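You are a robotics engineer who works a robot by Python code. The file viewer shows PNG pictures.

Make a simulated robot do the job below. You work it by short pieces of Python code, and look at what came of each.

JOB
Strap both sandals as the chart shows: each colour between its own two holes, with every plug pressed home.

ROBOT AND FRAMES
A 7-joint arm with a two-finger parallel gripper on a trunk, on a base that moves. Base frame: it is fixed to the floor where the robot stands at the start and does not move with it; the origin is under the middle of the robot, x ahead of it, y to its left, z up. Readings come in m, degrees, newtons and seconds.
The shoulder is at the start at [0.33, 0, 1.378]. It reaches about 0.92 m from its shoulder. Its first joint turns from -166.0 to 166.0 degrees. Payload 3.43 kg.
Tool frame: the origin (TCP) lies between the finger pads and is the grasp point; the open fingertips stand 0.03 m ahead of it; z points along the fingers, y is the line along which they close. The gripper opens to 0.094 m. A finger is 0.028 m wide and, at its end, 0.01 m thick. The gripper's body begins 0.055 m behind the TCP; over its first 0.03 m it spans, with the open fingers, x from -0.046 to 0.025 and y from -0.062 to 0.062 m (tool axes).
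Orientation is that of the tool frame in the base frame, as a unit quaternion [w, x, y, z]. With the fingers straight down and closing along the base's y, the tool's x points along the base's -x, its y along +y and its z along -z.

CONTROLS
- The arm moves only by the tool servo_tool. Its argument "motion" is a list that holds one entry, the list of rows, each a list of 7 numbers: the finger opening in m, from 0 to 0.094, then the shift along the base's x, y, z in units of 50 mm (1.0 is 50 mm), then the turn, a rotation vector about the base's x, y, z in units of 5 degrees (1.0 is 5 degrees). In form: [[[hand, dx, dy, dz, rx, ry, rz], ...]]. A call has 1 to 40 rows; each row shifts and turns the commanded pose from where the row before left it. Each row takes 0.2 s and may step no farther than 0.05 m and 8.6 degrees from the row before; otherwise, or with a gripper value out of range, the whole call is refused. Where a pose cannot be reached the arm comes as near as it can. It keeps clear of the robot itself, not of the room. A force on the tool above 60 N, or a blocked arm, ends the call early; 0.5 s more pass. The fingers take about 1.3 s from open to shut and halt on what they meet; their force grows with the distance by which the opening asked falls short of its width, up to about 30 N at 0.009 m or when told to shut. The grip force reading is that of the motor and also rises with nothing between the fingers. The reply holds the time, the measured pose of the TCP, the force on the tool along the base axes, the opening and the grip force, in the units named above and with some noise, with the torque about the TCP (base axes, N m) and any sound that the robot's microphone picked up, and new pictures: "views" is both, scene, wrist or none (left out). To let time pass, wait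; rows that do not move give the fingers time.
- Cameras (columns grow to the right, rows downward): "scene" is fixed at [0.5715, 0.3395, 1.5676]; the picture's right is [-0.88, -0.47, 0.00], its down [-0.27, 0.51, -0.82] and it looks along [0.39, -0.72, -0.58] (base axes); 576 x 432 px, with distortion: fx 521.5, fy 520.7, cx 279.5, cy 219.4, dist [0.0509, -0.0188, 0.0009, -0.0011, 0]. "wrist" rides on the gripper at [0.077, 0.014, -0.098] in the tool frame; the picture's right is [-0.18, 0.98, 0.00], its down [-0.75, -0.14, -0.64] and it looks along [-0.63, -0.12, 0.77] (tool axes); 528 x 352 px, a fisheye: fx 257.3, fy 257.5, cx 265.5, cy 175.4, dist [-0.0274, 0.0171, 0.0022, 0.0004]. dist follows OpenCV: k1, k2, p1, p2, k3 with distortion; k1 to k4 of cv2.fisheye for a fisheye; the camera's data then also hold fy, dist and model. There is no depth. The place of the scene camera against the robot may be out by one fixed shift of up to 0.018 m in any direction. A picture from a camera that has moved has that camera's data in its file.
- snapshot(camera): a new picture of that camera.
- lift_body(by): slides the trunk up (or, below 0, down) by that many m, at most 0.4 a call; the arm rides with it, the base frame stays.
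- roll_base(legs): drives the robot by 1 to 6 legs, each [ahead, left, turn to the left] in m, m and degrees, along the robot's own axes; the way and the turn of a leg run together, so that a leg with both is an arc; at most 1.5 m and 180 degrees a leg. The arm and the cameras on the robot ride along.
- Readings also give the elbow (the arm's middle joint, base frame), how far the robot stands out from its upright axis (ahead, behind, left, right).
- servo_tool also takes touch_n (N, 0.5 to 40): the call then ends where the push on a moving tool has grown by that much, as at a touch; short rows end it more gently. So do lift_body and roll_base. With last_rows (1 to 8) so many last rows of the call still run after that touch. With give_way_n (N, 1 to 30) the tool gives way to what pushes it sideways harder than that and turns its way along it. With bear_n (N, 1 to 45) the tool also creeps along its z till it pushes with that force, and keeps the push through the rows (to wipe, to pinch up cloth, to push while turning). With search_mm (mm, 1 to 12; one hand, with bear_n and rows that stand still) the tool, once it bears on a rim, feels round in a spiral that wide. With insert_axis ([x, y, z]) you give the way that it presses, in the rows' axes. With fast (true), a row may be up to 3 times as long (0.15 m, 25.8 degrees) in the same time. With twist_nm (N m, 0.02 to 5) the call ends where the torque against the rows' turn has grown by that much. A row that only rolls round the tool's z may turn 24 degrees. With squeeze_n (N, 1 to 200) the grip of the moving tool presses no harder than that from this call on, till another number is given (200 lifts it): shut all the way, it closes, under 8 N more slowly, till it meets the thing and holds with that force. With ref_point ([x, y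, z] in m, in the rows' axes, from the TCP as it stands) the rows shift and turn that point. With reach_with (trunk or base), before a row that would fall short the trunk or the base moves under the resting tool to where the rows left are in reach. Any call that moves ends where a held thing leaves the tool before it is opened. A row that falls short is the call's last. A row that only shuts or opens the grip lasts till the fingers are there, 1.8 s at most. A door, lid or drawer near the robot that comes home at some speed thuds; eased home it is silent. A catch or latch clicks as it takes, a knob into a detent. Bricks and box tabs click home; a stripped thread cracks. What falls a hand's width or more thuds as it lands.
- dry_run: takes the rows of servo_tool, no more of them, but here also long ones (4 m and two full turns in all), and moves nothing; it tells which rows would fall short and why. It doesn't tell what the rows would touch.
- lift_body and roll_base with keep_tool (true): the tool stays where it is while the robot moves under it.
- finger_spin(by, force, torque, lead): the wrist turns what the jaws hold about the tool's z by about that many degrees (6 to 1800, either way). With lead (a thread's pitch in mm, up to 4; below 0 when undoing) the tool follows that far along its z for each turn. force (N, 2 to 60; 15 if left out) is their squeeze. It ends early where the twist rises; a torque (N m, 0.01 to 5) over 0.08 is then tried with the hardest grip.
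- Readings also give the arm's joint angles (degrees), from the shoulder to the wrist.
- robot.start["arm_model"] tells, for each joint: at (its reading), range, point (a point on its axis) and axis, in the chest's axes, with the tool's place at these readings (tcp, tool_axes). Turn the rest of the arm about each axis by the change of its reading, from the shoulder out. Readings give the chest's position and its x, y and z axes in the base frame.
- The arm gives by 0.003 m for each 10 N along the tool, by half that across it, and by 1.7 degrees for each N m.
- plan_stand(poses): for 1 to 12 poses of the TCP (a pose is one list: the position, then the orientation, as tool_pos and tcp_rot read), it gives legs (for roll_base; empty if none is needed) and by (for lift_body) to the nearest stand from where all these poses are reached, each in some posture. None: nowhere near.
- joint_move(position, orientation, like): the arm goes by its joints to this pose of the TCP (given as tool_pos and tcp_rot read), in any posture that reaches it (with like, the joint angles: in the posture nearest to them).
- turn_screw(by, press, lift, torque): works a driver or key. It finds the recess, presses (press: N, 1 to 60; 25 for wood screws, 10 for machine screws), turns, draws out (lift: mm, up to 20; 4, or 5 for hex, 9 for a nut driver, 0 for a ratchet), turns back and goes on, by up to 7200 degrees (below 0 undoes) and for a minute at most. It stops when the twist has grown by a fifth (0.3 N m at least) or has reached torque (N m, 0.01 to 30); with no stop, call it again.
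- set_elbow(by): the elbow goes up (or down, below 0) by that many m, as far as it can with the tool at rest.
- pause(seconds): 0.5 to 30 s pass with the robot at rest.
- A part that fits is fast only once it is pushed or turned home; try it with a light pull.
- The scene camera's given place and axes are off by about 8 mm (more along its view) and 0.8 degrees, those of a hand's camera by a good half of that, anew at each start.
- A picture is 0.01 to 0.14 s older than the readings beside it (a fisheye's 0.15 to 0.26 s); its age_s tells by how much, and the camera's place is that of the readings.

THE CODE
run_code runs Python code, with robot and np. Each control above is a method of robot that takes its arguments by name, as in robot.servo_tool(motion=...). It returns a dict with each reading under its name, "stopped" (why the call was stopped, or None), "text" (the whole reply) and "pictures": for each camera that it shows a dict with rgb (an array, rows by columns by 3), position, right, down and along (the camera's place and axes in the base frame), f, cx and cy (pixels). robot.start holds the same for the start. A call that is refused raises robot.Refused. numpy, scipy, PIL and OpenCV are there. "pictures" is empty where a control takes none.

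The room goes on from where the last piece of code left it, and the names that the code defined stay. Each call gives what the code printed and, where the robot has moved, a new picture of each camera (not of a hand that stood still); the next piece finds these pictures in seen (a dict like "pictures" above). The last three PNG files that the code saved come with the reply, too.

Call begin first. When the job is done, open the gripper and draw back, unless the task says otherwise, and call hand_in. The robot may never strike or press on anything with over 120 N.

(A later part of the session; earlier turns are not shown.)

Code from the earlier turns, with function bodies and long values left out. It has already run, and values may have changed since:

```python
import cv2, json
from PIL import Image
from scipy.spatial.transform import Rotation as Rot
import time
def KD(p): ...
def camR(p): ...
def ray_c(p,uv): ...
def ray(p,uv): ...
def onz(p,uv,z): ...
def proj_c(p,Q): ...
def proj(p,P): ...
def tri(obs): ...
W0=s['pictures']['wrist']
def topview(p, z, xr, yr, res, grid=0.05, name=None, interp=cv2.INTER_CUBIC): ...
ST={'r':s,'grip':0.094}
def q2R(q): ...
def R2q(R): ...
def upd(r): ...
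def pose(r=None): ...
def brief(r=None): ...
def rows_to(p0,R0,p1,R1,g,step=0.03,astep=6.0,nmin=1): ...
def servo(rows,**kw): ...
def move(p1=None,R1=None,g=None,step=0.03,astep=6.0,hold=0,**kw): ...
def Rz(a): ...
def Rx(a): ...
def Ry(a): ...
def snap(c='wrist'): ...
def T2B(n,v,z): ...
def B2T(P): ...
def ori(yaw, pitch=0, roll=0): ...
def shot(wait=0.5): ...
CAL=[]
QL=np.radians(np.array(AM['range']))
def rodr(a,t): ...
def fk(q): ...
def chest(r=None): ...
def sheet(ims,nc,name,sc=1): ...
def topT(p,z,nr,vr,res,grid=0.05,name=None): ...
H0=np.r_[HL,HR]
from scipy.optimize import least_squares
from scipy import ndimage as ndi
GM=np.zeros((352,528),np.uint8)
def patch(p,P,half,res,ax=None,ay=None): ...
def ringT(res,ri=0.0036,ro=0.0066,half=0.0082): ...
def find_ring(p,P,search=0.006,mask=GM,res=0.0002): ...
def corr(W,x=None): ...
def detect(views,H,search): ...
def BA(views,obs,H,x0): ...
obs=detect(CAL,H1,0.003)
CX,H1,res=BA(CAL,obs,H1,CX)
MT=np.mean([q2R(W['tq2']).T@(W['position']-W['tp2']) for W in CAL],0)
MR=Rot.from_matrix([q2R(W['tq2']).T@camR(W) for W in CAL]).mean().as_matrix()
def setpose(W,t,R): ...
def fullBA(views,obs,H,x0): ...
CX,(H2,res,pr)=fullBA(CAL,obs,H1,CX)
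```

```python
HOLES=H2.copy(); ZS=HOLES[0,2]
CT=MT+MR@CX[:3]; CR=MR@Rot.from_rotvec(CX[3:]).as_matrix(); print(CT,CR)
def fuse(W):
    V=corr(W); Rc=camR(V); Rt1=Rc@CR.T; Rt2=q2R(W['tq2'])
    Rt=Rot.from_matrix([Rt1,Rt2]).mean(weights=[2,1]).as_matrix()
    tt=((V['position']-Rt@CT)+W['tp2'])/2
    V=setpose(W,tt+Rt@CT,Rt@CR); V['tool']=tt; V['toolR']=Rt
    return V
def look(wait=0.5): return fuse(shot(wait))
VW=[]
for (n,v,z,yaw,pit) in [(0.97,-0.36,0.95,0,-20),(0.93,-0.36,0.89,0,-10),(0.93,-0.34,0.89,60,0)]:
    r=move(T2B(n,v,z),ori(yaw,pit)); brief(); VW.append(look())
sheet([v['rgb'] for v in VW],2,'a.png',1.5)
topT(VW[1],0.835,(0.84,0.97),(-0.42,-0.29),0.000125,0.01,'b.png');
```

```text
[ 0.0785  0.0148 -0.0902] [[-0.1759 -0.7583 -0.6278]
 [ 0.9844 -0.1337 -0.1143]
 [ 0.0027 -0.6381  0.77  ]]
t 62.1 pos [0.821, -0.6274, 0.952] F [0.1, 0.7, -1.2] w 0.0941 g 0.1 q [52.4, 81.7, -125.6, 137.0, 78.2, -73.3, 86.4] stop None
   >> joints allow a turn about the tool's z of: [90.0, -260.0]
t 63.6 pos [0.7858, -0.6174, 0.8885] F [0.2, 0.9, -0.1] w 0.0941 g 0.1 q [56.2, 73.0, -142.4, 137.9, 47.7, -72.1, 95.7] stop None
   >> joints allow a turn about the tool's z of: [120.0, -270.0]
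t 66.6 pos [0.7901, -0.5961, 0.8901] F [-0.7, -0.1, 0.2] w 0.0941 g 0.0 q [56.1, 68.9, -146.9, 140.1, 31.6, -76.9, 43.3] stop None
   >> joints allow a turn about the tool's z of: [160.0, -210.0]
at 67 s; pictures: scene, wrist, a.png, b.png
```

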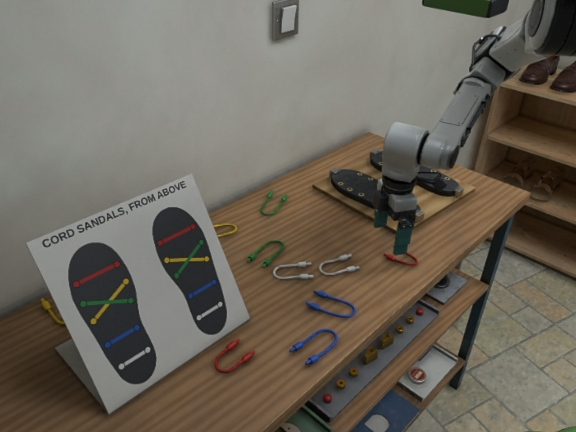

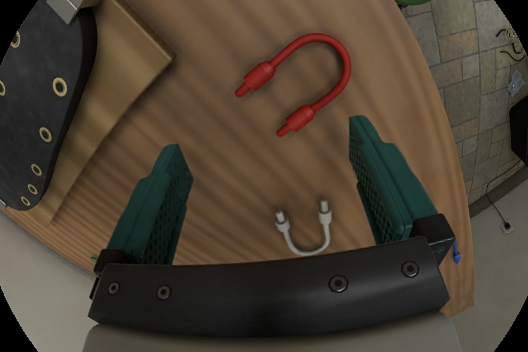

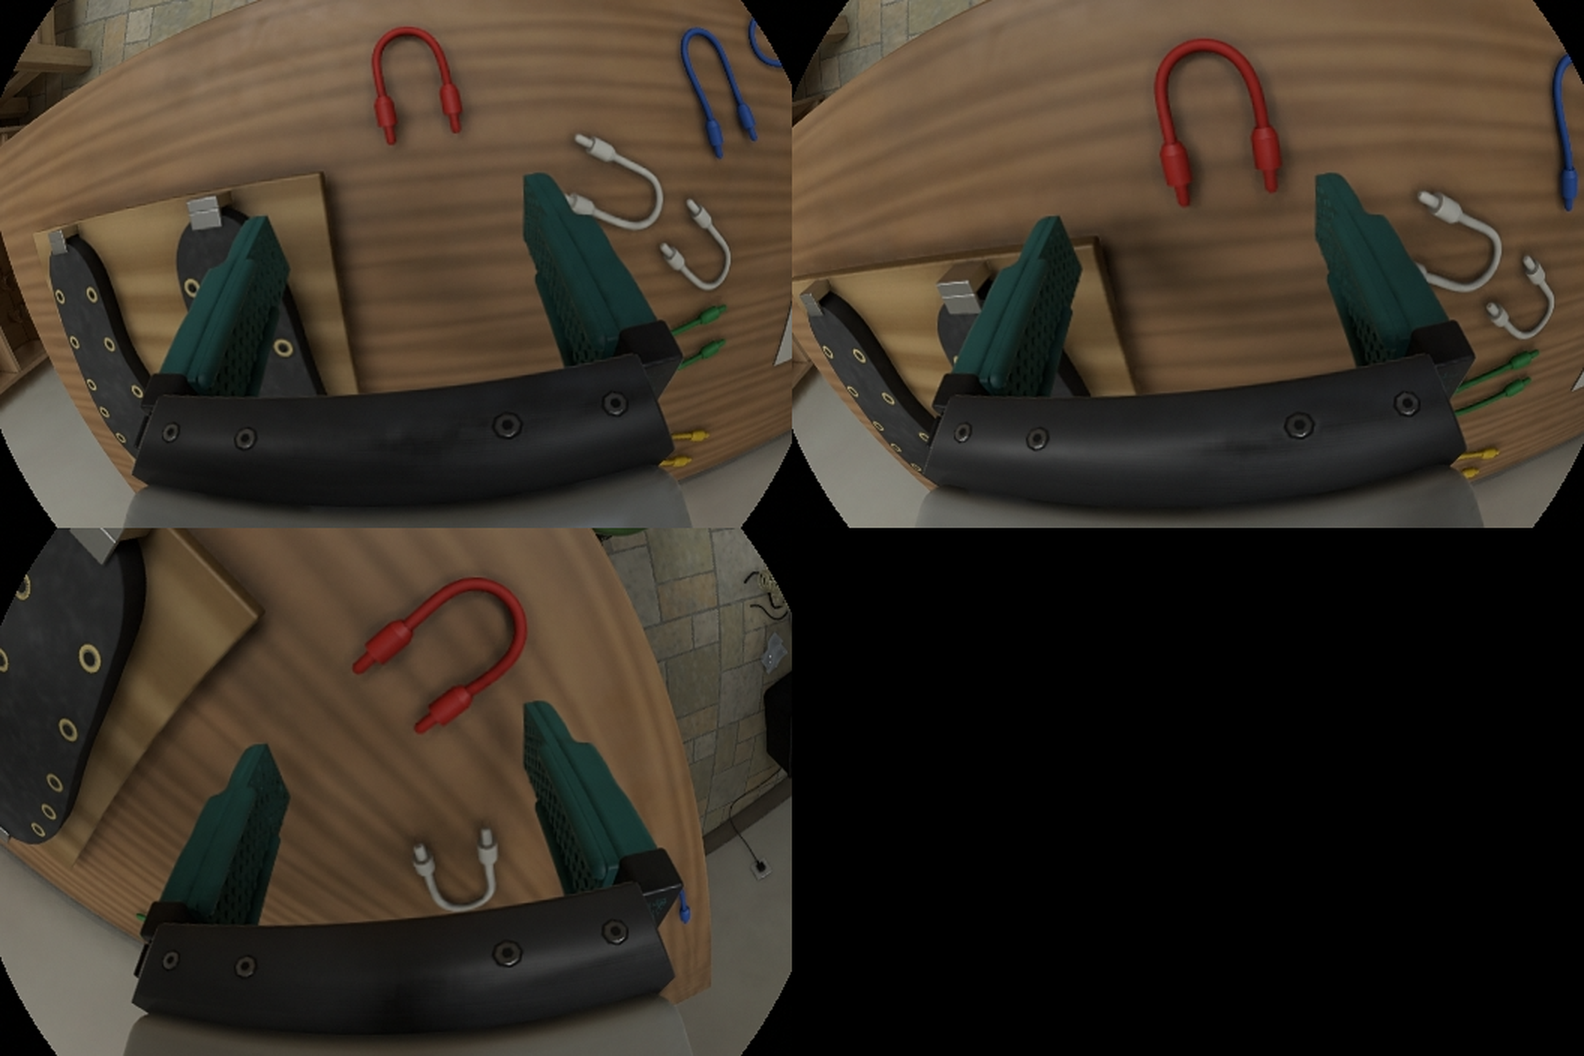

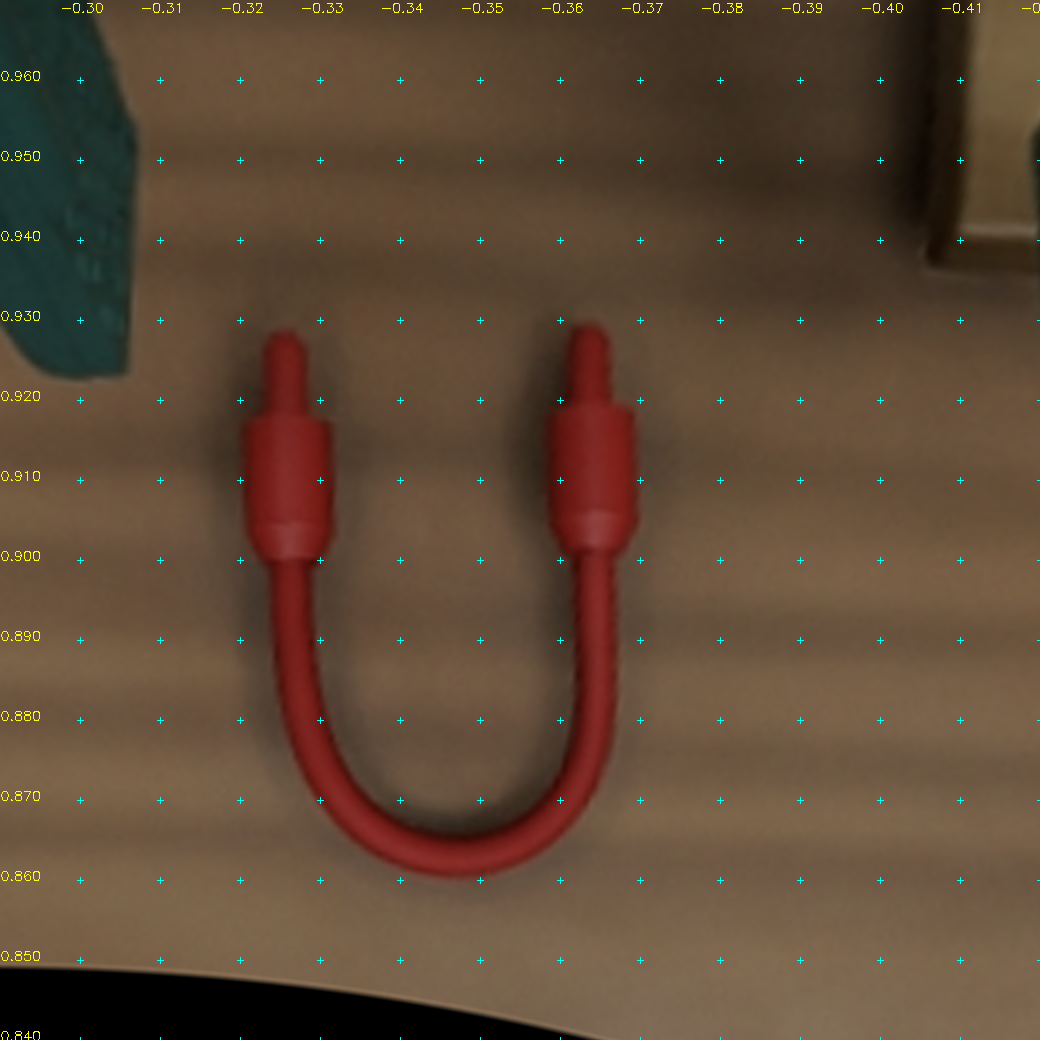

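```python
for pts in [[(391/1.5,145/1.5),((1185-792)/1.5,207/1.5),(354/1.5,(671-528)/1.5)],[(456/1.5,133/1.5),((1272-792)/1.5,192/1.5),(416/1.5,(731-528)/1.5)]]:
    X,e=tri(list(zip(VW,pts))); print(B2T(X),e)
r=move(T2B(1.03,-0.33,0.90),ori(0,0),g=0.0,hold=5); brief()
WC=look()
r=move(T2B(1.03,-0.33,0.872),ori(0,0)); brief()
p,R=pose()
r=servo([[0,0,0,-0.001/0.05,0,0,0]]*30,touch_n=3); brief()
r=upd(robot.pause(seconds=1)); brief()
W=look(); print(W['tool'])
r=move(pose()[0]+[0,0,0.04]); 
Image.fromarray(WC['rgb']).resize((1584,1056),Image.LANCZOS).save('a.png')
```

```text
[ 0.9329 -0.3645  0.8258] [0.0, 0.0006, 0.0005]
[ 0.9314 -0.3243  0.8267] [0.0, 0.0003, 0.0003]
t 70.2 pos [0.8897, -0.6161, 0.8995] F [-0.1, -0.3, 0.4] w 0.0 g 24.2 q [63.4, 50.9, -124.4, 127.9, 40.0, -92.4, 75.9] stop None
   >> mean force: [0.04, 0.15, 0.18] | joints allow a turn about the tool's z of: [140.0, -280.0]
t 71.4 pos [0.8881, -0.6153, 0.8733] F [0.6, 0.5, 0.4] w 0.0 g 23.4 q [63.9, 49.3, -127.6, 123.1, 37.2, -88.3, 74.4] stop None
   >> joints allow a turn about the tool's z of: [140.0, -280.0]
t 76.9 pos [0.8879, -0.6174, 0.8506] F [-1.4, 0.3, 0.7] w 0.0 g 23.6 q [64.1, 48.2, -129.2, 119.5, 35.6, -85.3, 73.3] stop stopped in row 25: the force on the tool changed by as much as was asked; the commanded pose now lies on the row's line, as far along as the tool got
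   >> joints allow a turn about the tool's z of: [140.0, -280.0] | stopped in row 25: the force on the tool changed by as much as was asked; the commanded pose now lies on the row's line, as far along as the tool got
t 77.9 pos [0.888, -0.6176, 0.8505] F [-0.6, 0.6, 0.9] w 0.0 g 23.5 q [64.1, 48.2, -129.2, 119.5, 35.6, -85.3, 73.3] stop None
   >> mean force: [-0.61, 0.69, 1.07]
[ 0.8883 -0.6175  0.8506]
at 80 s; pictures: scene, wrist, a.png
```

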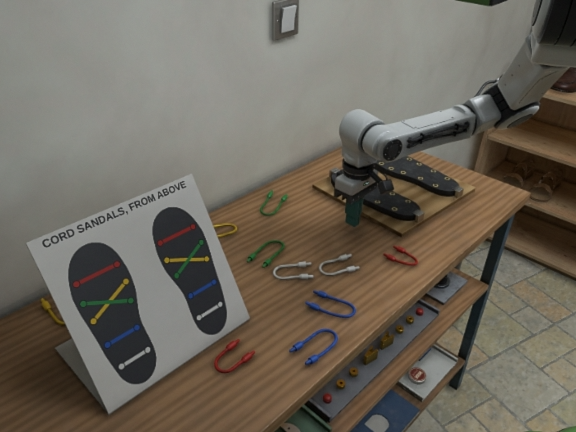

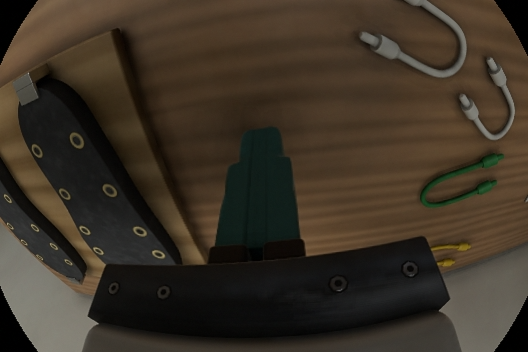

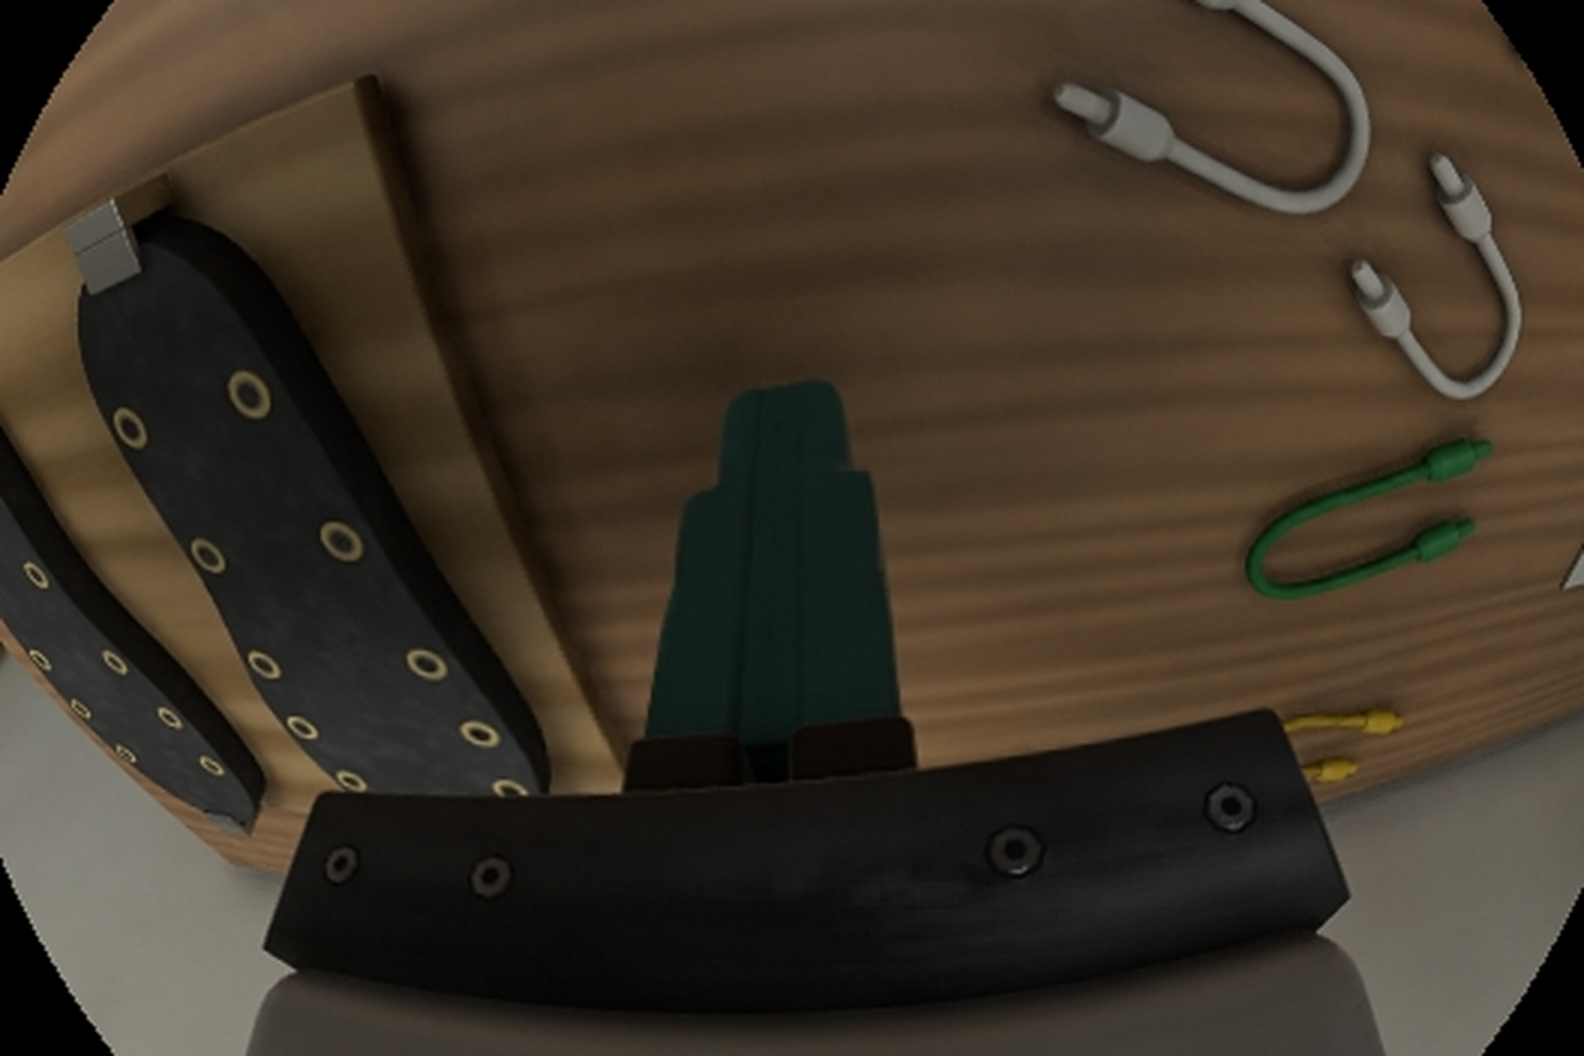

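```python
ZT=0.8205; ZP=ZT+0.006
WT=setpose(W0,CT,CR)   # camera in the tool frame
def ony(uv,y):
    d=ray(WT,uv); return CT+d*((y-CT[1])/d[:,1])[:,None]
print(ony(np.array([(1048,350),(1047,470),(1073,548),(1130,730)])/3-1/3,0.047))
print(ony(np.array([(533,433),(580,538),(560,620),(518,790)])/3-1/3,-0.047))
print(proj(WT,[(0.014,0,0.03),(-0.014,0,0.03),(0,0,0)])*3)
SV=[]
r=move(T2B(1.05,-0.25,1.0),ori(0,-20),g=0.094); brief(); SV.append(look())
r=move(T2B(1.2,-0.25,1.0),ori(0,-25)); brief(); SV.append(look())
r=move(T2B(1.0,-0.08,1.0),ori(0,-25)); brief(); SV.append(look())
ims=[topT(v,ZP,(0.8,1.36),(-0.45,0.25),0.0008,0.1) for v in SV]
sheet(ims,2,'a.png')
```

```text
[[ 0.0154  0.047   0.0258]
 [-0.0105  0.047   0.0259]
 [-0.0135  0.047   0.0066]
 [-0.0168  0.047  -0.0301]]
[[ 0.0145 -0.047   0.0262]
 [-0.0119 -0.047   0.0267]
 [-0.0137 -0.047   0.0052]
 [-0.015  -0.047  -0.0313]]
[[780.1473 380.096 ]
 [806.8    502.9324]
 [793.2211 551.4464]]
t 81.2 pos [0.9307, -0.5447, 1.0008] F [0.1, 0.3, 0.3] w 0.086 g 1.0 q [38.6, 61.7, -100.2, 121.5, 80.6, -98.2, 86.8] stop None
   >> joints allow a turn about the tool's z of: [90.0, -260.0]
t 83.4 pos [1.075, -0.5921, 1.0] F [-0.1, 0.0, -0.3] w 0.0941 g 0.0 q [22.4, 67.3, -89.1, 82.7, 89.7, -99.8, 62.3] stop None
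   >> joints allow a turn about the tool's z of: [110.0, -230.0]
t 86.1 pos [0.9309, -0.3677, 0.9983] F [0.0, 1.7, 0.1] w 0.0941 g 0.0 q [11.0, 59.8, -92.8, 109.2, 85.1, -93.4, 99.7] stop None
   >> joints allow a turn about the tool's z of: [70.0, -270.0]
at 87 s; pictures: scene, wrist, a.png
```

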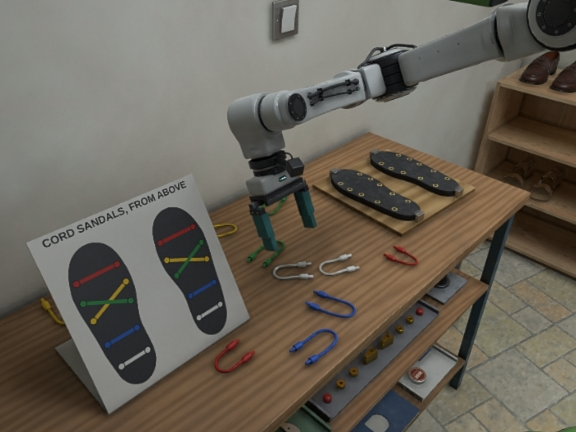

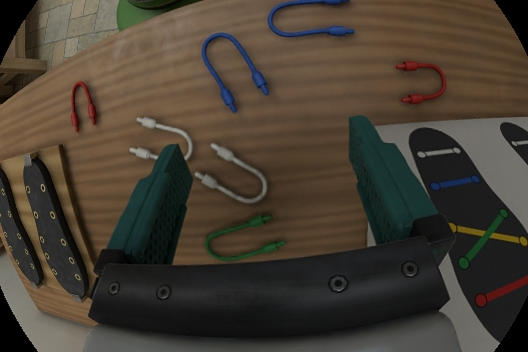

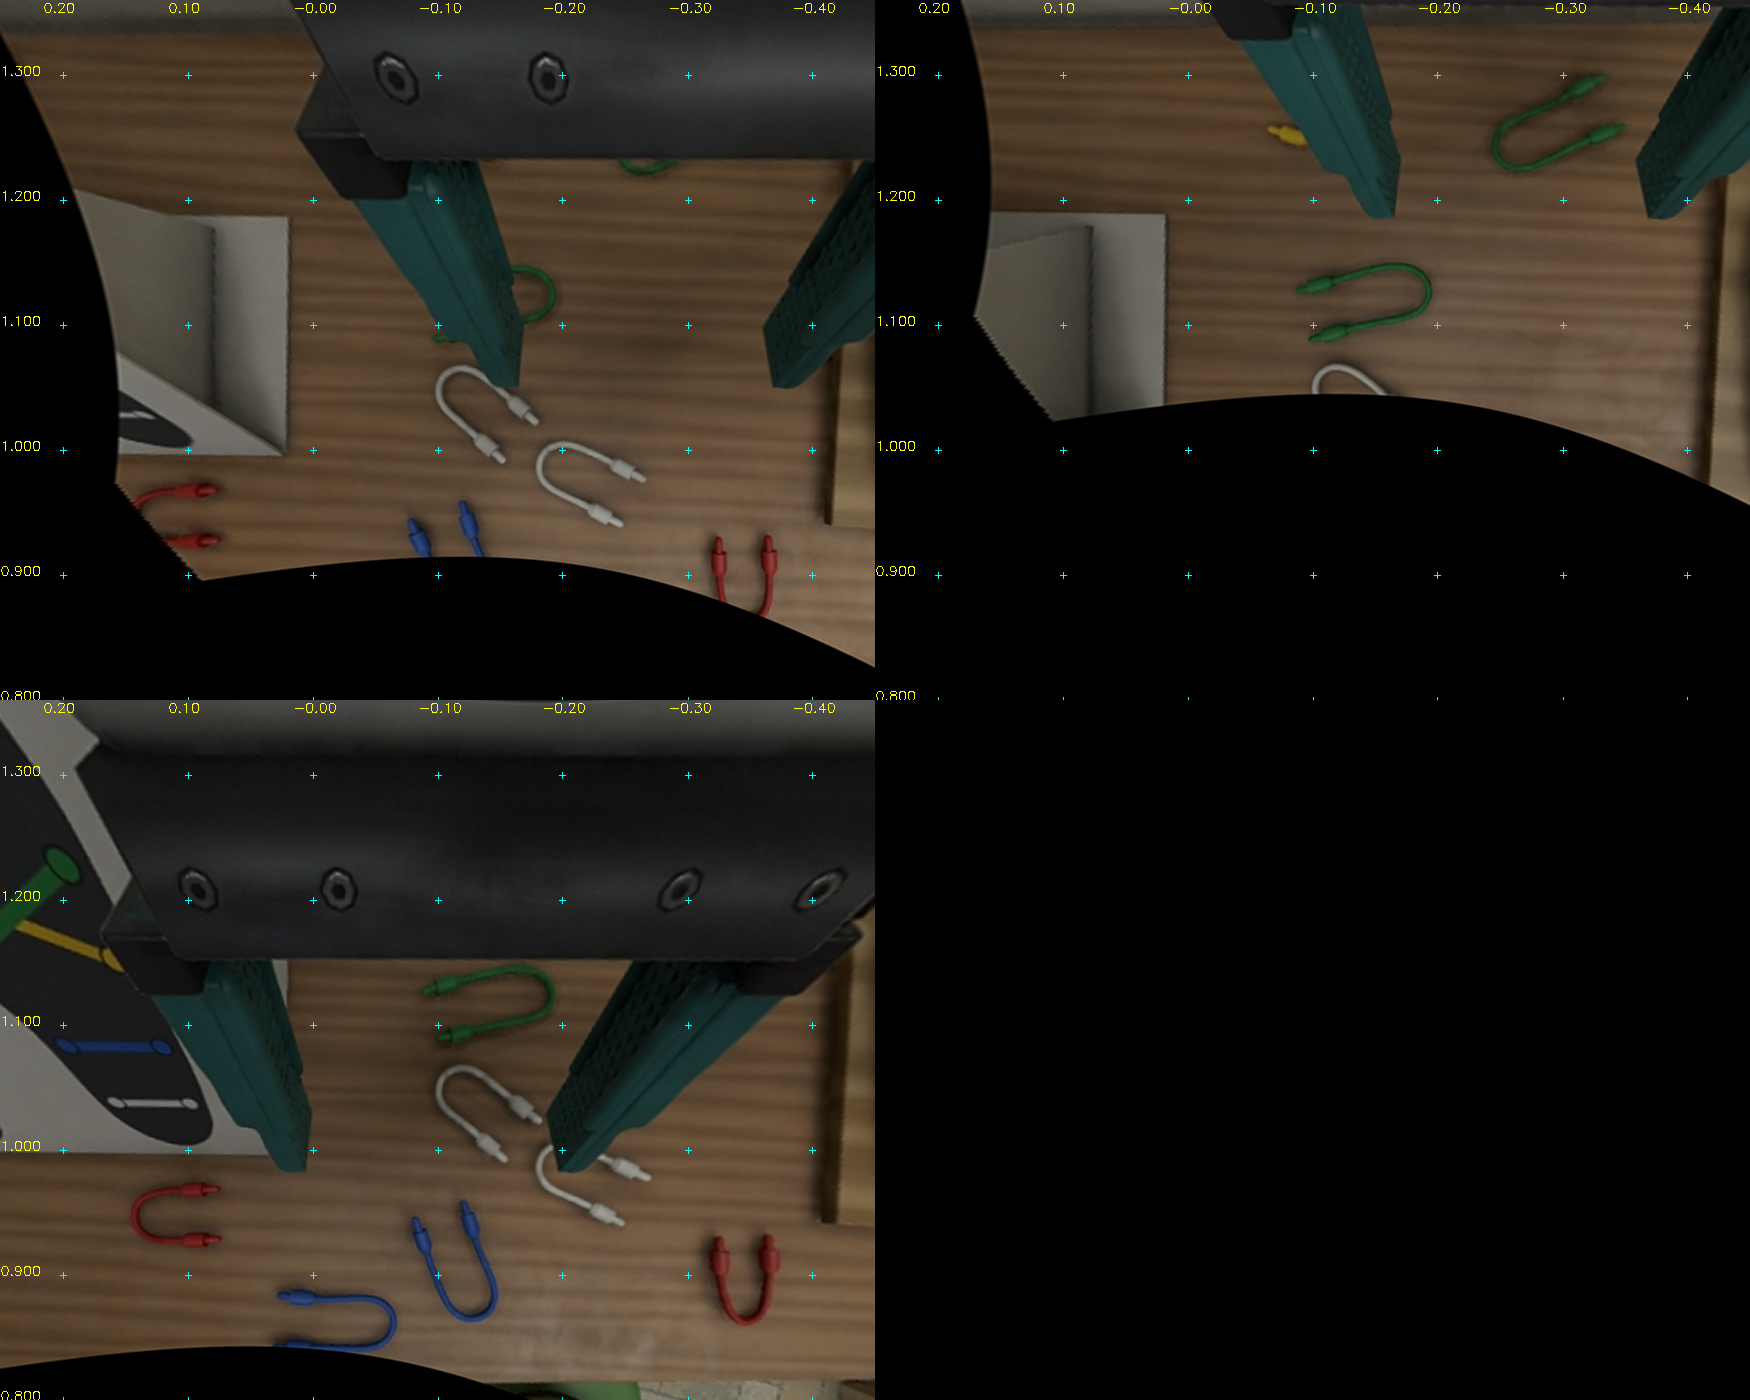

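```python
topT(VW[1],ZP,(0.89,0.94),(-0.38,-0.31),0.00005,0.005,'a.png');
def ik(p,R,q0,cp=None,cR=None,iters=80,qref=None):
    if cp is None: cp,cR=chest()
    pt=cR.T@(p-cp); Rt=cR.T@R; q=np.array(q0,float).copy()
    for it in range(iters):
        pc,Rc,ps,ax=fk(q)
        e=np.r_[pt-pc,0.3*Rot.from_matrix(Rt@Rc.T).as_rotvec()]
        J=np.vstack([np.cross(ax,pc-ps).T,0.3*ax.T])
        Jp=J.T@np.linalg.inv(J@J.T+1e-4*np.eye(6))
        dq=Jp@e
        if it<iters-15:
            mid=QL.mean(1);hw=(QL[:,1]-QL[:,0])/2; u=(q-mid)/hw
            dq+=(np.eye(7)-Jp@J)@(-0.3*u**5/hw)
        m=np.abs(dq).max()
        if m>0.3: dq*=0.3/m
        q=np.clip(q+dq,QL[:,0],QL[:,1])
    pc,Rc,ps,ax=fk(q)
    err=np.linalg.norm(np.r_[pt-pc,0.3*Rot.from_matrix(Rt@Rc.T).as_rotvec()])
    return q,err
def margin(q): return np.degrees(np.minimum(q-QL[:,0],QL[:,1]-q).min())
def qnow(): return np.radians(ST['r']['joint angles'])
def links(q):
    cp,cR=chest(); pc,Rc,ps,ax=fk(q)
    w=ps[4]+ax[4]*((ps[5]-ps[4])@ax[4])
    return np.array([B2T(cp+cR@x) for x in (ps[3],w,ps[5])])
qq=np.radians([60,60,-120,120,60,-80,60])
for nm,(n,v,z,yaw,pit) in dict(a=(1.08,-0.3,0.85,180,-60),a2=(0.89,-0.345,0.85,180,-60),b=(1.08,-0.3,0.85,90,-60),c=(1.08,-0.3,0.85,-90,-60),d=(1.0,-0.3,0.85,135,-60),e=(1.0,-0.3,0.85,-135,-60),i1=(1.15,-0.46,0.89,0,30),i2=(1.14,-0.70,0.89,0,30),i3=(0.98,-0.46,0.89,0,30),i4=(0.98,-0.69,0.89,0,30)).items():
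    print(nm)
    for q0 in [qq,np.radians([60,60,-120,120,60,-80,-120]),np.radians([-60,60,120,120,-60,-80,0]),np.radians([0,0,0,90,0,-30,0]),np.radians([0,0,0,90,0,-30,150])]:
        q,e=ik(T2B(n,v,z),ori(yaw,pit),q0)
        if e<1e-3: print('   ',np.degrees(q).round(),round(margin(q)),links(q).round(2).tolist())
```

```text
a
    [-97.  57. 139. 115.  31. -41.  94.] 8 [[0.71, -0.1, 1.15], [0.93, -0.3, 1.01], [0.9, -0.3, 0.95]]
    [ -36.  -24.    0.   98.  -60.  -36. -105.] 42 [[0.62, -0.47, 1.02], [0.87, -0.28, 0.9], [0.9, -0.3, 0.95]]
    [ 64. -46. -45. 112.  15. -27. 126.] 20 [[0.63, -0.16, 1.1], [0.93, -0.26, 1.0], [0.9, -0.3, 0.95]]
a2
    [-29. -50.  -7. 106. -93. -32. -73.] 16 [[0.49, -0.52, 1.11], [0.68, -0.36, 0.9], [0.71, -0.35, 0.95]]
    [ 26. -59. -16. 125.  35. -13. 125.] 7 [[0.45, -0.26, 1.15], [0.74, -0.31, 1.0], [0.71, -0.34, 0.95]]
b
    [  -5.   68. -138.   82.   82. -101.   12.] 9 [[1.05, -0.34, 1.21], [1.02, -0.13, 0.96], [1.08, -0.12, 0.95]]
    [ -82.   38.   93.   56. -102.  -86.  -60.] 29 [[0.78, -0.18, 1.08], [1.05, -0.09, 0.9], [1.08, -0.12, 0.95]]
    [ -64.   18.   34.   58.  -60. -109.  -57.] 6 [[0.8, -0.27, 1.04], [1.04, -0.1, 0.91], [1.08, -0.12, 0.95]]
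c
    [  86.   30. -110.   99.   86.  -67.  102.] 37 [[0.76, -0.57, 1.05], [1.07, -0.45, 1.01], [1.08, -0.48, 0.95]]
    [  72.   45. -123.   76.  -58.   49. -109.] 24 [[0.82, -0.62, 1.1], [1.06, -0.51, 0.9], [1.08, -0.48, 0.95]]
    [ -26.   67.  133.   77.  -51. -103.   16.] 12 [[1.02, -0.27, 1.21], [1.14, -0.47, 0.97], [1.08, -0.48, 0.95]]
    [   1.   -1.    7.   98.   61. -100.   92.] 15 [[0.75, -0.4, 1.01], [1.08, -0.45, 1.01], [1.08, -0.48, 0.95]]
    [  -2.   -1.    9.   98.   61. -100.   92.] 15 [[0.75, -0.4, 1.01], [1.08, -0.45, 1.01], [1.08, -0.48, 0.95]]
d
    [  64.   22. -147.   94.  -36. -113.  -57.] 0 [[0.78, -0.49, 1.02], [0.83, -0.18, 0.91], [0.88, -0.17, 0.95]]
    [ -6. -18. -37.  90. -72. -83. -78.] 32 [[0.63, -0.38, 1.02], [0.84, -0.16, 0.9], [0.87, -0.17, 0.95]]
e
    [ -68.   54.  144.  117.   19. -107.   55.] 3 [[0.84, -0.14, 1.14], [0.92, -0.43, 1.0], [0.87, -0.43, 0.95]]
    [ 18. -33. -10. 122.  49. -59. 109.] 25 [[0.56, -0.34, 1.05], [0.88, -0.39, 1.01], [0.87, -0.43, 0.95]]
    [  6. -33.  -5. 122.  49. -53. 115.] 25 [[0.55, -0.38, 1.04], [0.88, -0.39, 1.0], [0.87, -0.43, 0.95]]
i1
    [  90.   40. -124.  115.   11.  -68.   46.] 23 [[0.75, -0.62, 1.08], [1.01, -0.41, 1.04], [1.05, -0.46, 1.07]]
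    [-68.  38. 103. 109. -16. -75. -45.] 38 [[0.83, -0.2, 1.08], [1.09, -0.41, 1.09], [1.05, -0.46, 1.07]]
    [ -0.  -5.   0. 112.  -0. -77.   0.] 35 [[0.72, -0.4, 1.0], [1.05, -0.4, 1.07], [1.05, -0.46, 1.07]]
    [ -4.  -5.   4. 112.  -0. -77.   1.] 35 [[0.72, -0.4, 1.0], [1.05, -0.4, 1.07], [1.05, -0.46, 1.07]]
i2
    [ 101.   45. -106.  101.   38.  -57.   10.] 41 [[0.7, -0.66, 1.11], [1.03, -0.64, 1.06], [1.04, -0.7, 1.07]]
    [-14.  31.  73.  93.  -4. -87. -61.] 28 [[0.92, -0.38, 1.07], [1.09, -0.67, 1.1], [1.04, -0.7, 1.07]]
    [ 22.  12.  15.  97.  15. -84. -36.] 31 [[0.81, -0.45, 1.02], [1.07, -0.65, 1.09], [1.04, -0.7, 1.07]]
    [ 29.  11.   8.  97.  16. -83. -35.] 32 [[0.81, -0.45, 1.02], [1.07, -0.65, 1.09], [1.04, -0.7, 1.07]]
i3
    [-73.  53. 134. 132.  -6. -81. -77.] 13 [[0.82, -0.13, 1.13], [0.93, -0.44, 1.1], [0.88, -0.46, 1.07]]
    [  0. -33.  -0. 133.  -0. -70.   0.] 14 [[0.55, -0.4, 1.04], [0.88, -0.4, 1.07], [0.88, -0.46, 1.07]]
    [-15. -35.   8. 133.  -1. -69.  11.] 14 [[0.54, -0.45, 1.05], [0.87, -0.4, 1.06], [0.88, -0.46, 1.07]]
i4
    [ 128.   59. -131.  120.   35.  -47.   14.] 16 [[0.55, -0.66, 1.17], [0.86, -0.63, 1.06], [0.88, -0.69, 1.07]]
    [-41.  17. 105. 115.  11. -98. -64.] 17 [[0.81, -0.36, 1.02], [0.93, -0.66, 1.1], [0.88, -0.69, 1.07]]
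    [  6.  -9.  40. 118.  26. -88. -40.] 27 [[0.68, -0.42, 1.01], [0.91, -0.64, 1.09], [0.88, -0.69, 1.07]]
    [ -2. -11.  46. 118.  27. -87. -37.] 28 [[0.67, -0.43, 1.01], [0.91, -0.64, 1.09], [0.88, -0.69, 1.07]]
at 87 s; pictures: a.png
```

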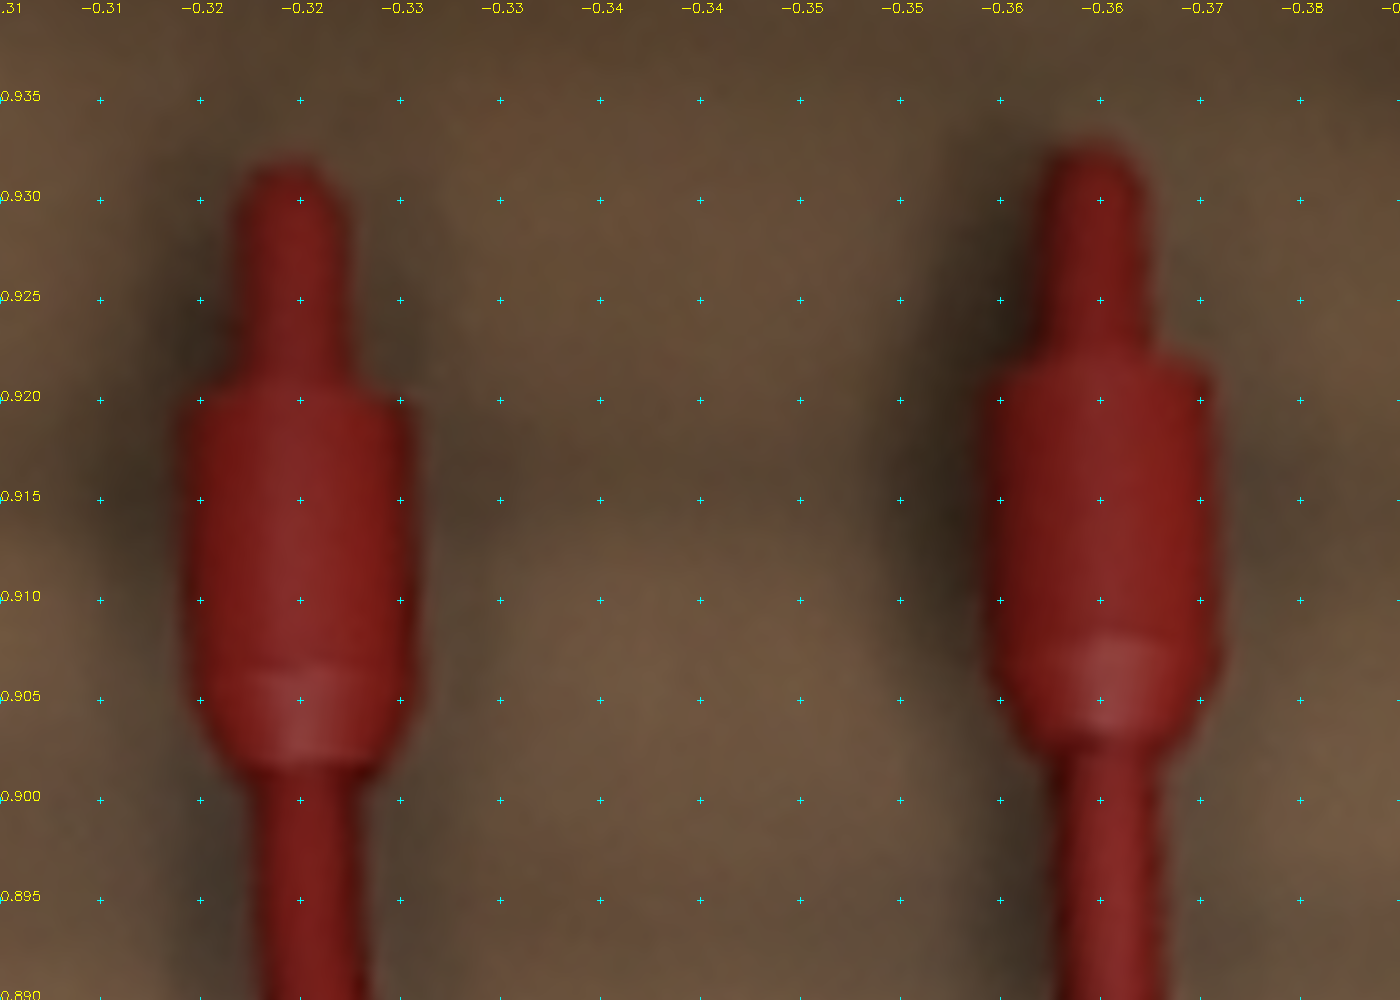

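```python
PROF=[((-0.012,0.0018),(-0.010,0.003)),((-0.010,0.003),(0,0.003)),((0,0.006),(0.014,0.006)),((0.014,0.006),(0.018,0.0038)),((0.018,0.0028),(0.025,0.0028))]
def unit(v): v=np.array(v,float); return v/np.linalg.norm(v)
def basis(d):
    e=unit(np.cross(d,[0,0,1.] if abs(d[2])<0.9 else [1.,0,0])); return e,np.cross(d,e)
ANG=np.linspace(0,2*np.pi,24,endpoint=False)
def plug_polys(V,S,d,prof=PROF):
    e1,e2=basis(d); c=np.outer(np.cos(ANG),e1)+np.outer(np.sin(ANG),e2)
    P=np.concatenate([S-a*d+r*c for seg in prof for a,r in seg])
    return proj(V,P).reshape(len(prof),-1,2)
def rast(polys,x0,y0,w,h,ss=8):
    im=np.zeros((h*ss,w*ss),np.uint8)
    for p in polys:
        q=(((p-[x0,y0])+0.5)*ss-0.5)*16
        cv2.fillConvexPoly(im,cv2.convexHull(np.round(q).astype(np.int32)),255,8,4)
    return cv2.resize(im.astype(np.float32),(w,h),interpolation=cv2.INTER_AREA)/255
def ramp(x,a,b): return np.clip((x-a)/(b-a),0,1)
def alpha(rgb,col):
    f=rgb.astype(np.float32); R,G,B=f[...,0],f[...,1],f[...,2]; s_=R+G+B+12
    if col=='red': return ramp((R-G)/s_,0.17,0.40)
    if col=='green': return np.minimum(ramp((G-R)/s_,0.02,0.26),ramp((G-B)/s_,0.11,0.22))
    if col=='blue': return ramp((B-G)/s_,0.02,0.22)
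    if col=='yellow': return np.minimum(ramp((G-B)/s_,0.19,0.31),ramp((R-B)/s_,0.25,0.38))
    if col=='white':
        mx=f.max(2);mn=f.min(2)
        return np.minimum(ramp((mx-mn)/(mx+5),0.36,0.16),ramp(mn,50,80))
def finger_polys(w,grow=0.0006):
    out=[]
    for sg in (1,-1):
        for (za,zb,t,hx) in [(0.0305,0.004,0.0105,0.0135),(0.008,-0.06,0.0165,0.015)]:
            P=[(x,sg*y,z) for x in (-hx-grow,hx+grow) for y in (w/2+0.0005-grow,w/2+t+grow) for z in np.linspace(za+grow,zb,4)]
            out.append(proj(WT,P))
    return out
BM=np.zeros((352,528),np.uint8); cv2.fillPoly(BM,[np.array([(85,262),(260,260),(430,232),(528,240),(528,352),(0,352),(0,290)],np.int32)],1)
def occl(w):
    m=BM.copy()
    for p in finger_polys(w): cv2.fillConvexPoly(m,cv2.convexHull(np.round(p).astype(np.int32)),1)
    return m
def fit_plug(views,col,S,d,pri=None,masks=None,rounds=(7,4,3),verbose=False):
    S=np.array(S,float); d=unit(d); S_0=S.copy(); d_0=d.copy()
    for rad in rounds:
        data=[]
        for k,V in enumerate(views):
            pl=plug_polys(V,S,d); lo=np.floor(pl.reshape(-1,2).min(0))-rad-4; hi=np.ceil(pl.reshape(-1,2).max(0))+rad+4
            x0,y0=int(max(lo[0],0)),int(max(lo[1],0)); x1,y1=int(min(hi[0],V['rgb'].shape[1])),int(min(hi[1],V['rgb'].shape[0]))
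            if x1-x0<5 or y1-y0<5: continue
            w,h=x1-x0,y1-y0; A=alpha(V['rgb'][y0:y1,x0:x1],col)
            Wt=cv2.dilate((rast(pl[:4],x0,y0,w,h)>0.3).astype(np.uint8),cv2.getStructuringElement(cv2.MORPH_ELLIPSE,(2*rad+1,2*rad+1))).astype(np.float32)
            m=occl(V['w']) if masks is None else masks[k]
            if m is not None: Wt*=1-m[y0:y1,x0:x1]
            data.append((V,x0,y0,w,h,A,Wt))
        e1,e2=basis(d); sig=max(0.7,rad/3.5)
        def get(z): return S+z[:3]*0.001,unit(d+0.05*(z[3]*e1+z[4]*e2))
        def f(z):
            S1,d1=get(z); out=[]
            for V,x0,y0,w,h,A,Wt in data:
                E=(rast(plug_polys(V,S1,d1),x0,y0,w,h)-A)*Wt
                out.append(cv2.GaussianBlur(E,(0,0),sig).ravel())
            if pri: out.append(np.array(pri(S1,d1)))
            out.append((S1-S_0)/0.05); out.append((d1-d_0)/2)
            return np.concatenate(out)
        z=np.zeros(5); r0=f(z); lam=0.01
        for it in range(10):
            J=np.stack([(f(z+0.15*e)-f(z-0.15*e))/0.3 for e in np.eye(5)],1)
            ok=False
            for _ in range(5):
                dz=-np.linalg.solve(J.T@J+lam*np.eye(5),J.T@r0); m_=np.abs(dz).max()
                if m_>3: dz*=3/m_
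                r1=f(z+dz)
                if r1@r1<r0@r0: z=z+dz;r0=r1;ok=True;lam=max(lam/3,0.003);break
                lam=lam*5+0.2
            if not ok or m_<0.02: break
        S,d=get(z)
    ious=[]
    for V,x0,y0,w,h,A,Wt in data:
        M=rast(plug_polys(V,S,d),x0,y0,w,h); ious.append(round(float((np.minimum(M,A)*Wt).sum()/max(1e-6,(np.maximum(M,A)*Wt).sum())),2))
    return S,d,ious
def overlay(V,plugs,c=None,half=55,sc=6,pts=None):
    if c is None: c=proj(V,np.mean([S for S,d in plugs],0))[0]
    x0,y0=int(c[0]-half),int(c[1]-half)
    M=np.array([[sc,0,-(x0-0.5)*sc-0.5],[0,sc,-(y0-0.5)*sc-0.5]],float)
    im=cv2.warpAffine(V['rgb'],M,(2*half*sc,2*half*sc),flags=cv2.INTER_CUBIC)
    im=(255*(im/255.)**0.75).astype(np.uint8)
    for S,d in plugs:
        m=np.zeros(im.shape[:2],np.uint8)
        for p in plug_polys(V,S,d)[:4]: cv2.fillConvexPoly(m,cv2.convexHull(np.round(p@M[:,:2].T+M[:,2]).astype(np.int32)),255)
        cs,_=cv2.findContours(m,cv2.RETR_EXTERNAL,cv2.CHAIN_APPROX_NONE); cv2.drawContours(im,cs,-1,(0,255,255),1)
    if pts is not None:
        for p in proj(V,pts): cv2.drawMarker(im,tuple(int(round(a)) for a in p@M[:,:2].T+M[:,2]),(255,0,255),cv2.MARKER_CROSS,9,1)
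    return im
pri_table=lambda S,d:[(S[2]-ZP)/0.0001,d[2]/0.005]
t0=time.time()
a=fit_plug(VW,'red',T2B(0.92,-0.324,ZP),T2B(1,0,0)); print(B2T(a[0]),B2T(a[1]),a[2])
b=fit_plug(VW,'red',T2B(0.92,-0.365,ZP),T2B(1,0,0)); print(B2T(b[0]),B2T(b[1]),b[2],time.time()-t0)
sheet([overlay(V,[a[:2],b[:2]],sc=5) for V in VW],3,'b.png')
```

```text
[ 0.9194 -0.3245  0.8246] [ 0.9995  0.0321 -0.0024] [0.87, 0.94, 0.95]
[ 0.9206 -0.3648  0.8246] [ 0.9992  0.0307 -0.027 ] [0.87, 0.94, 0.95] 0.2165389060974121
at 87 s; pictures: b.png
```

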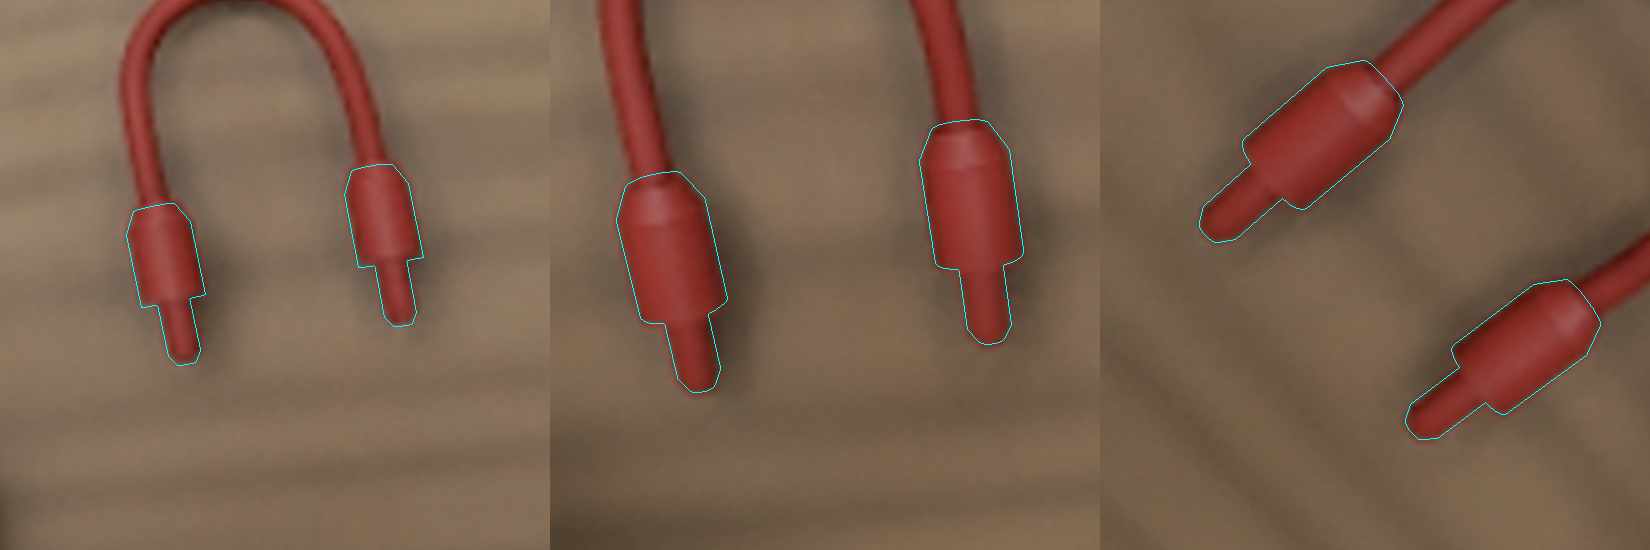

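```python
def reset_cmd(r=None):
    ST['cmd']=pose(r); ST['n']=1
def bad(r): return bool(r['stopped']) or 'out of reach' in r['text']
def servo(rows,**kw):
    r=upd(robot.servo_tool(motion=[[[float(x) for x in row] for row in rows]],**kw)); ST['grip']=rows[-1][0]
    if bad(r) or any(k in kw for k in ('bear_n','give_way_n','search_mm','ref_point','reach_with')): reset_cmd(r); return r
    p,R=ST['cmd']
    for row in rows:
        p=p+np.array(row[1:4])*0.05; R=Rot.from_rotvec(np.radians(np.array(row[4:7])*5.)).as_matrix()@R
    pm,Rm=pose(r); moved=np.abs(np.array(rows)[:,1:]).sum()>0
    if moved and np.linalg.norm(r['wrist_force'])<3.5:
        ST['n']+=1; K=max(0.25,1/ST['n'])
        if np.linalg.norm(pm-p)>0.003: K=0.8
        p=p+K*(pm-p); R=Rot.from_rotvec(K*Rot.from_matrix(Rm@R.T).as_rotvec()).as_matrix()@R
    ST['cmd']=(p,R); return r
def move(p1=None,R1=None,g=None,step=0.03,astep=6.0,hold=0,**kw):
    p0,R0=ST['cmd']
    if p1 is None: p1=p0
    if R1 is None: R1=R0
    if g is None: g=ST['grip']
    rows=rows_to(p0,R0,p1,R1,g,step,astep)+[[float(g),0,0,0,0,0,0]]*hold
    while rows:
        r=servo(rows[:40],**kw); rows=rows[40:]
        if bad(r): break
    return r
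def must(r):
    if bad(r): brief(r); raise RuntimeError('move failed')
    return r
def grip(g,hold=1,**kw):
    return servo([[g,0,0,0,0,0,0]]*hold,**kw)
def rel(dx=0,dy=0,dz=0,**kw): return move(ST['cmd'][0]+np.array([dx,dy,dz]),**kw)
def yaw_of(d): d=B2T(d); return np.degrees(np.arctan2(d[1],d[0]))
reset_cmd()
S,d=a[0].copy(),a[1]; S[2]=ZP; d=unit([d[0],d[1],0])
P=S-0.007*d; P[2]=ZT+0.0315; R=ori(yaw_of(d))
must(move(P+[0,0,0.08],R,g=0.028)); brief()
must(move(P+[0,0,0.02],R)); V=look(); 
S,d,io=fit_plug([V],'red',S,d,pri_table); print(B2T(S),B2T(d),io)
P=S-0.007*d; P[2]=ZT+0.0315
must(move(P,R,step=0.005,touch_n=6)); brief()
r=grip(0.0); brief(); V1=look()
must(rel(dz=0.05,step=0.01)); brief(); V2=look()
Sc=snap('scene'); c=proj(Sc,P)[0].astype(int)
Image.fromarray(Sc['rgb'][c[1]-60:c[1]+30,c[0]-60:c[0]+60]).resize((960,720),Image.LANCZOS).save('b.png')
sheet([V['rgb'],V1['rgb'],V2['rgb']],2,'a.png',1.5)
```

```text
t 88.8 pos [0.7755, -0.5768, 0.9331] F [-0.4, -0.2, -0.5] w 0.0283 g 0.2 q [56.9, 66.7, -145.6, 146.1, 31.4, -84.5, 103.2] stop None
   >> joints allow a turn about the tool's z of: [90.0, -280.0]
t 89.6 pos [0.7777, -0.5768, 0.9024] F [-0.6, -0.4, -0.5] w 0.0283 g 0.0 q [69.5, 54.1, -146.6, 140.6, 26.6, -91.4, 88.5] stop None
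   >> out of reach, approached as far as the arm can: row 2 (row 2: joint 3 at its end (1 is at the shoulder); short by 0.01 m and 0.0 degrees) | joints allow a turn about the tool's z of: [90.0, -260.0]
Traceback (most recent call last):
  File "code19", line 38, in <module>
    must(move(P+[0,0,0.02],R)); V=look();
    ~~~~^^^^^^^^^^^^^^^^^^^^^^
  File "code19", line 28, in must
    if bad(r): brief(r); raise RuntimeError('move failed')
                         ^^^^^^^^^^^^^^^^^^^^^^^^^^^^^^^^^
RuntimeError: move failed
at 90 s; pictures: scene, wrist
```

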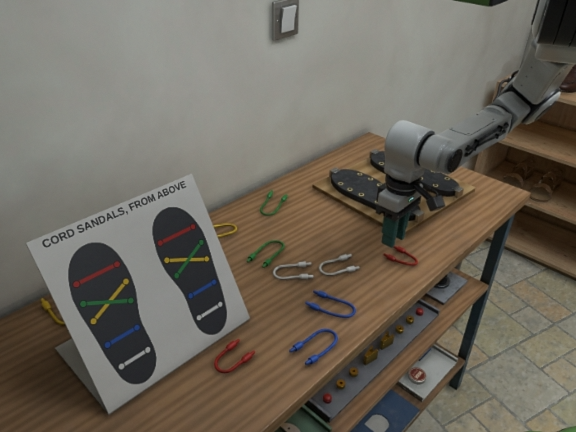

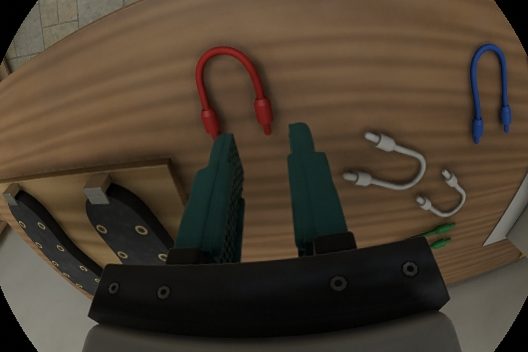

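```python
must(rel(dz=0.08))
r=upd(robot.roll_base(legs=[[-0.11,0.04,0]])); reset_cmd(); brief(); print(B2T(r['chest position']),r['robot x, y, heading'])
must(move(T2B(1.05,-0.55,0.98),ori(0,-15),g=0.094)); brief()
def pnp(V,search=0.003,minn=4,rot_w=0.0012,pos_w=0.0005,holes=None):
    m=occl(V['w']); m=cv2.dilate(m,np.ones((3,3),np.uint8)); ob=[]
    for h in (range(20) if holes is None else holes):
        if h in USED: continue
        Q=(HOLES[h]-V['position'])@camR(V)
        if Q[2]<0.02 or np.linalg.norm(Q)>0.33 or (V['position'][2]-ZS)/np.linalg.norm(Q)<0.3: continue
        o=find_ring(V,HOLES[h],search,m)
        if o and o[2]>0.85: ob.append((h,o[1],o[0]))
    if len(ob)<1: return V,0,np.zeros(3),0
    idx=[o[0] for o in ob]; uv=np.array([o[1] for o in ob]); R0=camR(V)
    def get(z): 
        dR=Rot.from_rotvec(z[3:]).as_matrix(); Rt=dR@V['toolR']; tt=V['tool']+z[:3]; return tt,Rt
    def f(z):
        tt,Rt=get(z)
        return np.r_[((proj_c(V,(HOLES[idx]-tt-Rt@CT)@(Rt@CR))-uv)/0.12).ravel(),z[:3]/pos_w,z[3:]/rot_w]
    so=least_squares(f,np.zeros(6),x_scale=0.001,loss='soft_l1',f_scale=2.5); tt,Rt=get(so.x)
    U=setpose(V,tt+Rt@CT,Rt@CR); U['tool']=tt;U['toolR']=Rt
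    return U,len(ob),so.x[:3],float(np.std(so.fun[:-6])*0.12)
USED=set()
V=look(); U,n,dz,e=pnp(V); print(n,dz,e)
```

```text
t 91.0 pos [0.7808, -0.5773, 0.9576] F [-0.3, 0.3, 0.4] w 0.0283 g 0.1 q [92.3, 35.2, -146.5, 146.7, 20.5, -115.0, 66.8] stop None
   >> out of reach, approached as far as the arm can: row 3 (row 3: joint 3, 4, 6 at its end (1 is at the shoulder); short by 0.025 m and 0.0 degrees) | joints allow a turn about the tool's z of: [100.0, -240.0]
Traceback (most recent call last):
  File "code20", line 2, in <module>
    must(rel(dz=0.08))
    ~~~~^^^^^^^^^^^^^^
  File "code19", line 28, in must
    if bad(r): brief(r); raise RuntimeError('move failed')
                         ^^^^^^^^^^^^^^^^^^^^^^^^^^^^^^^^^
RuntimeError: move failed
at 91 s; pictures: scene, wrist
```

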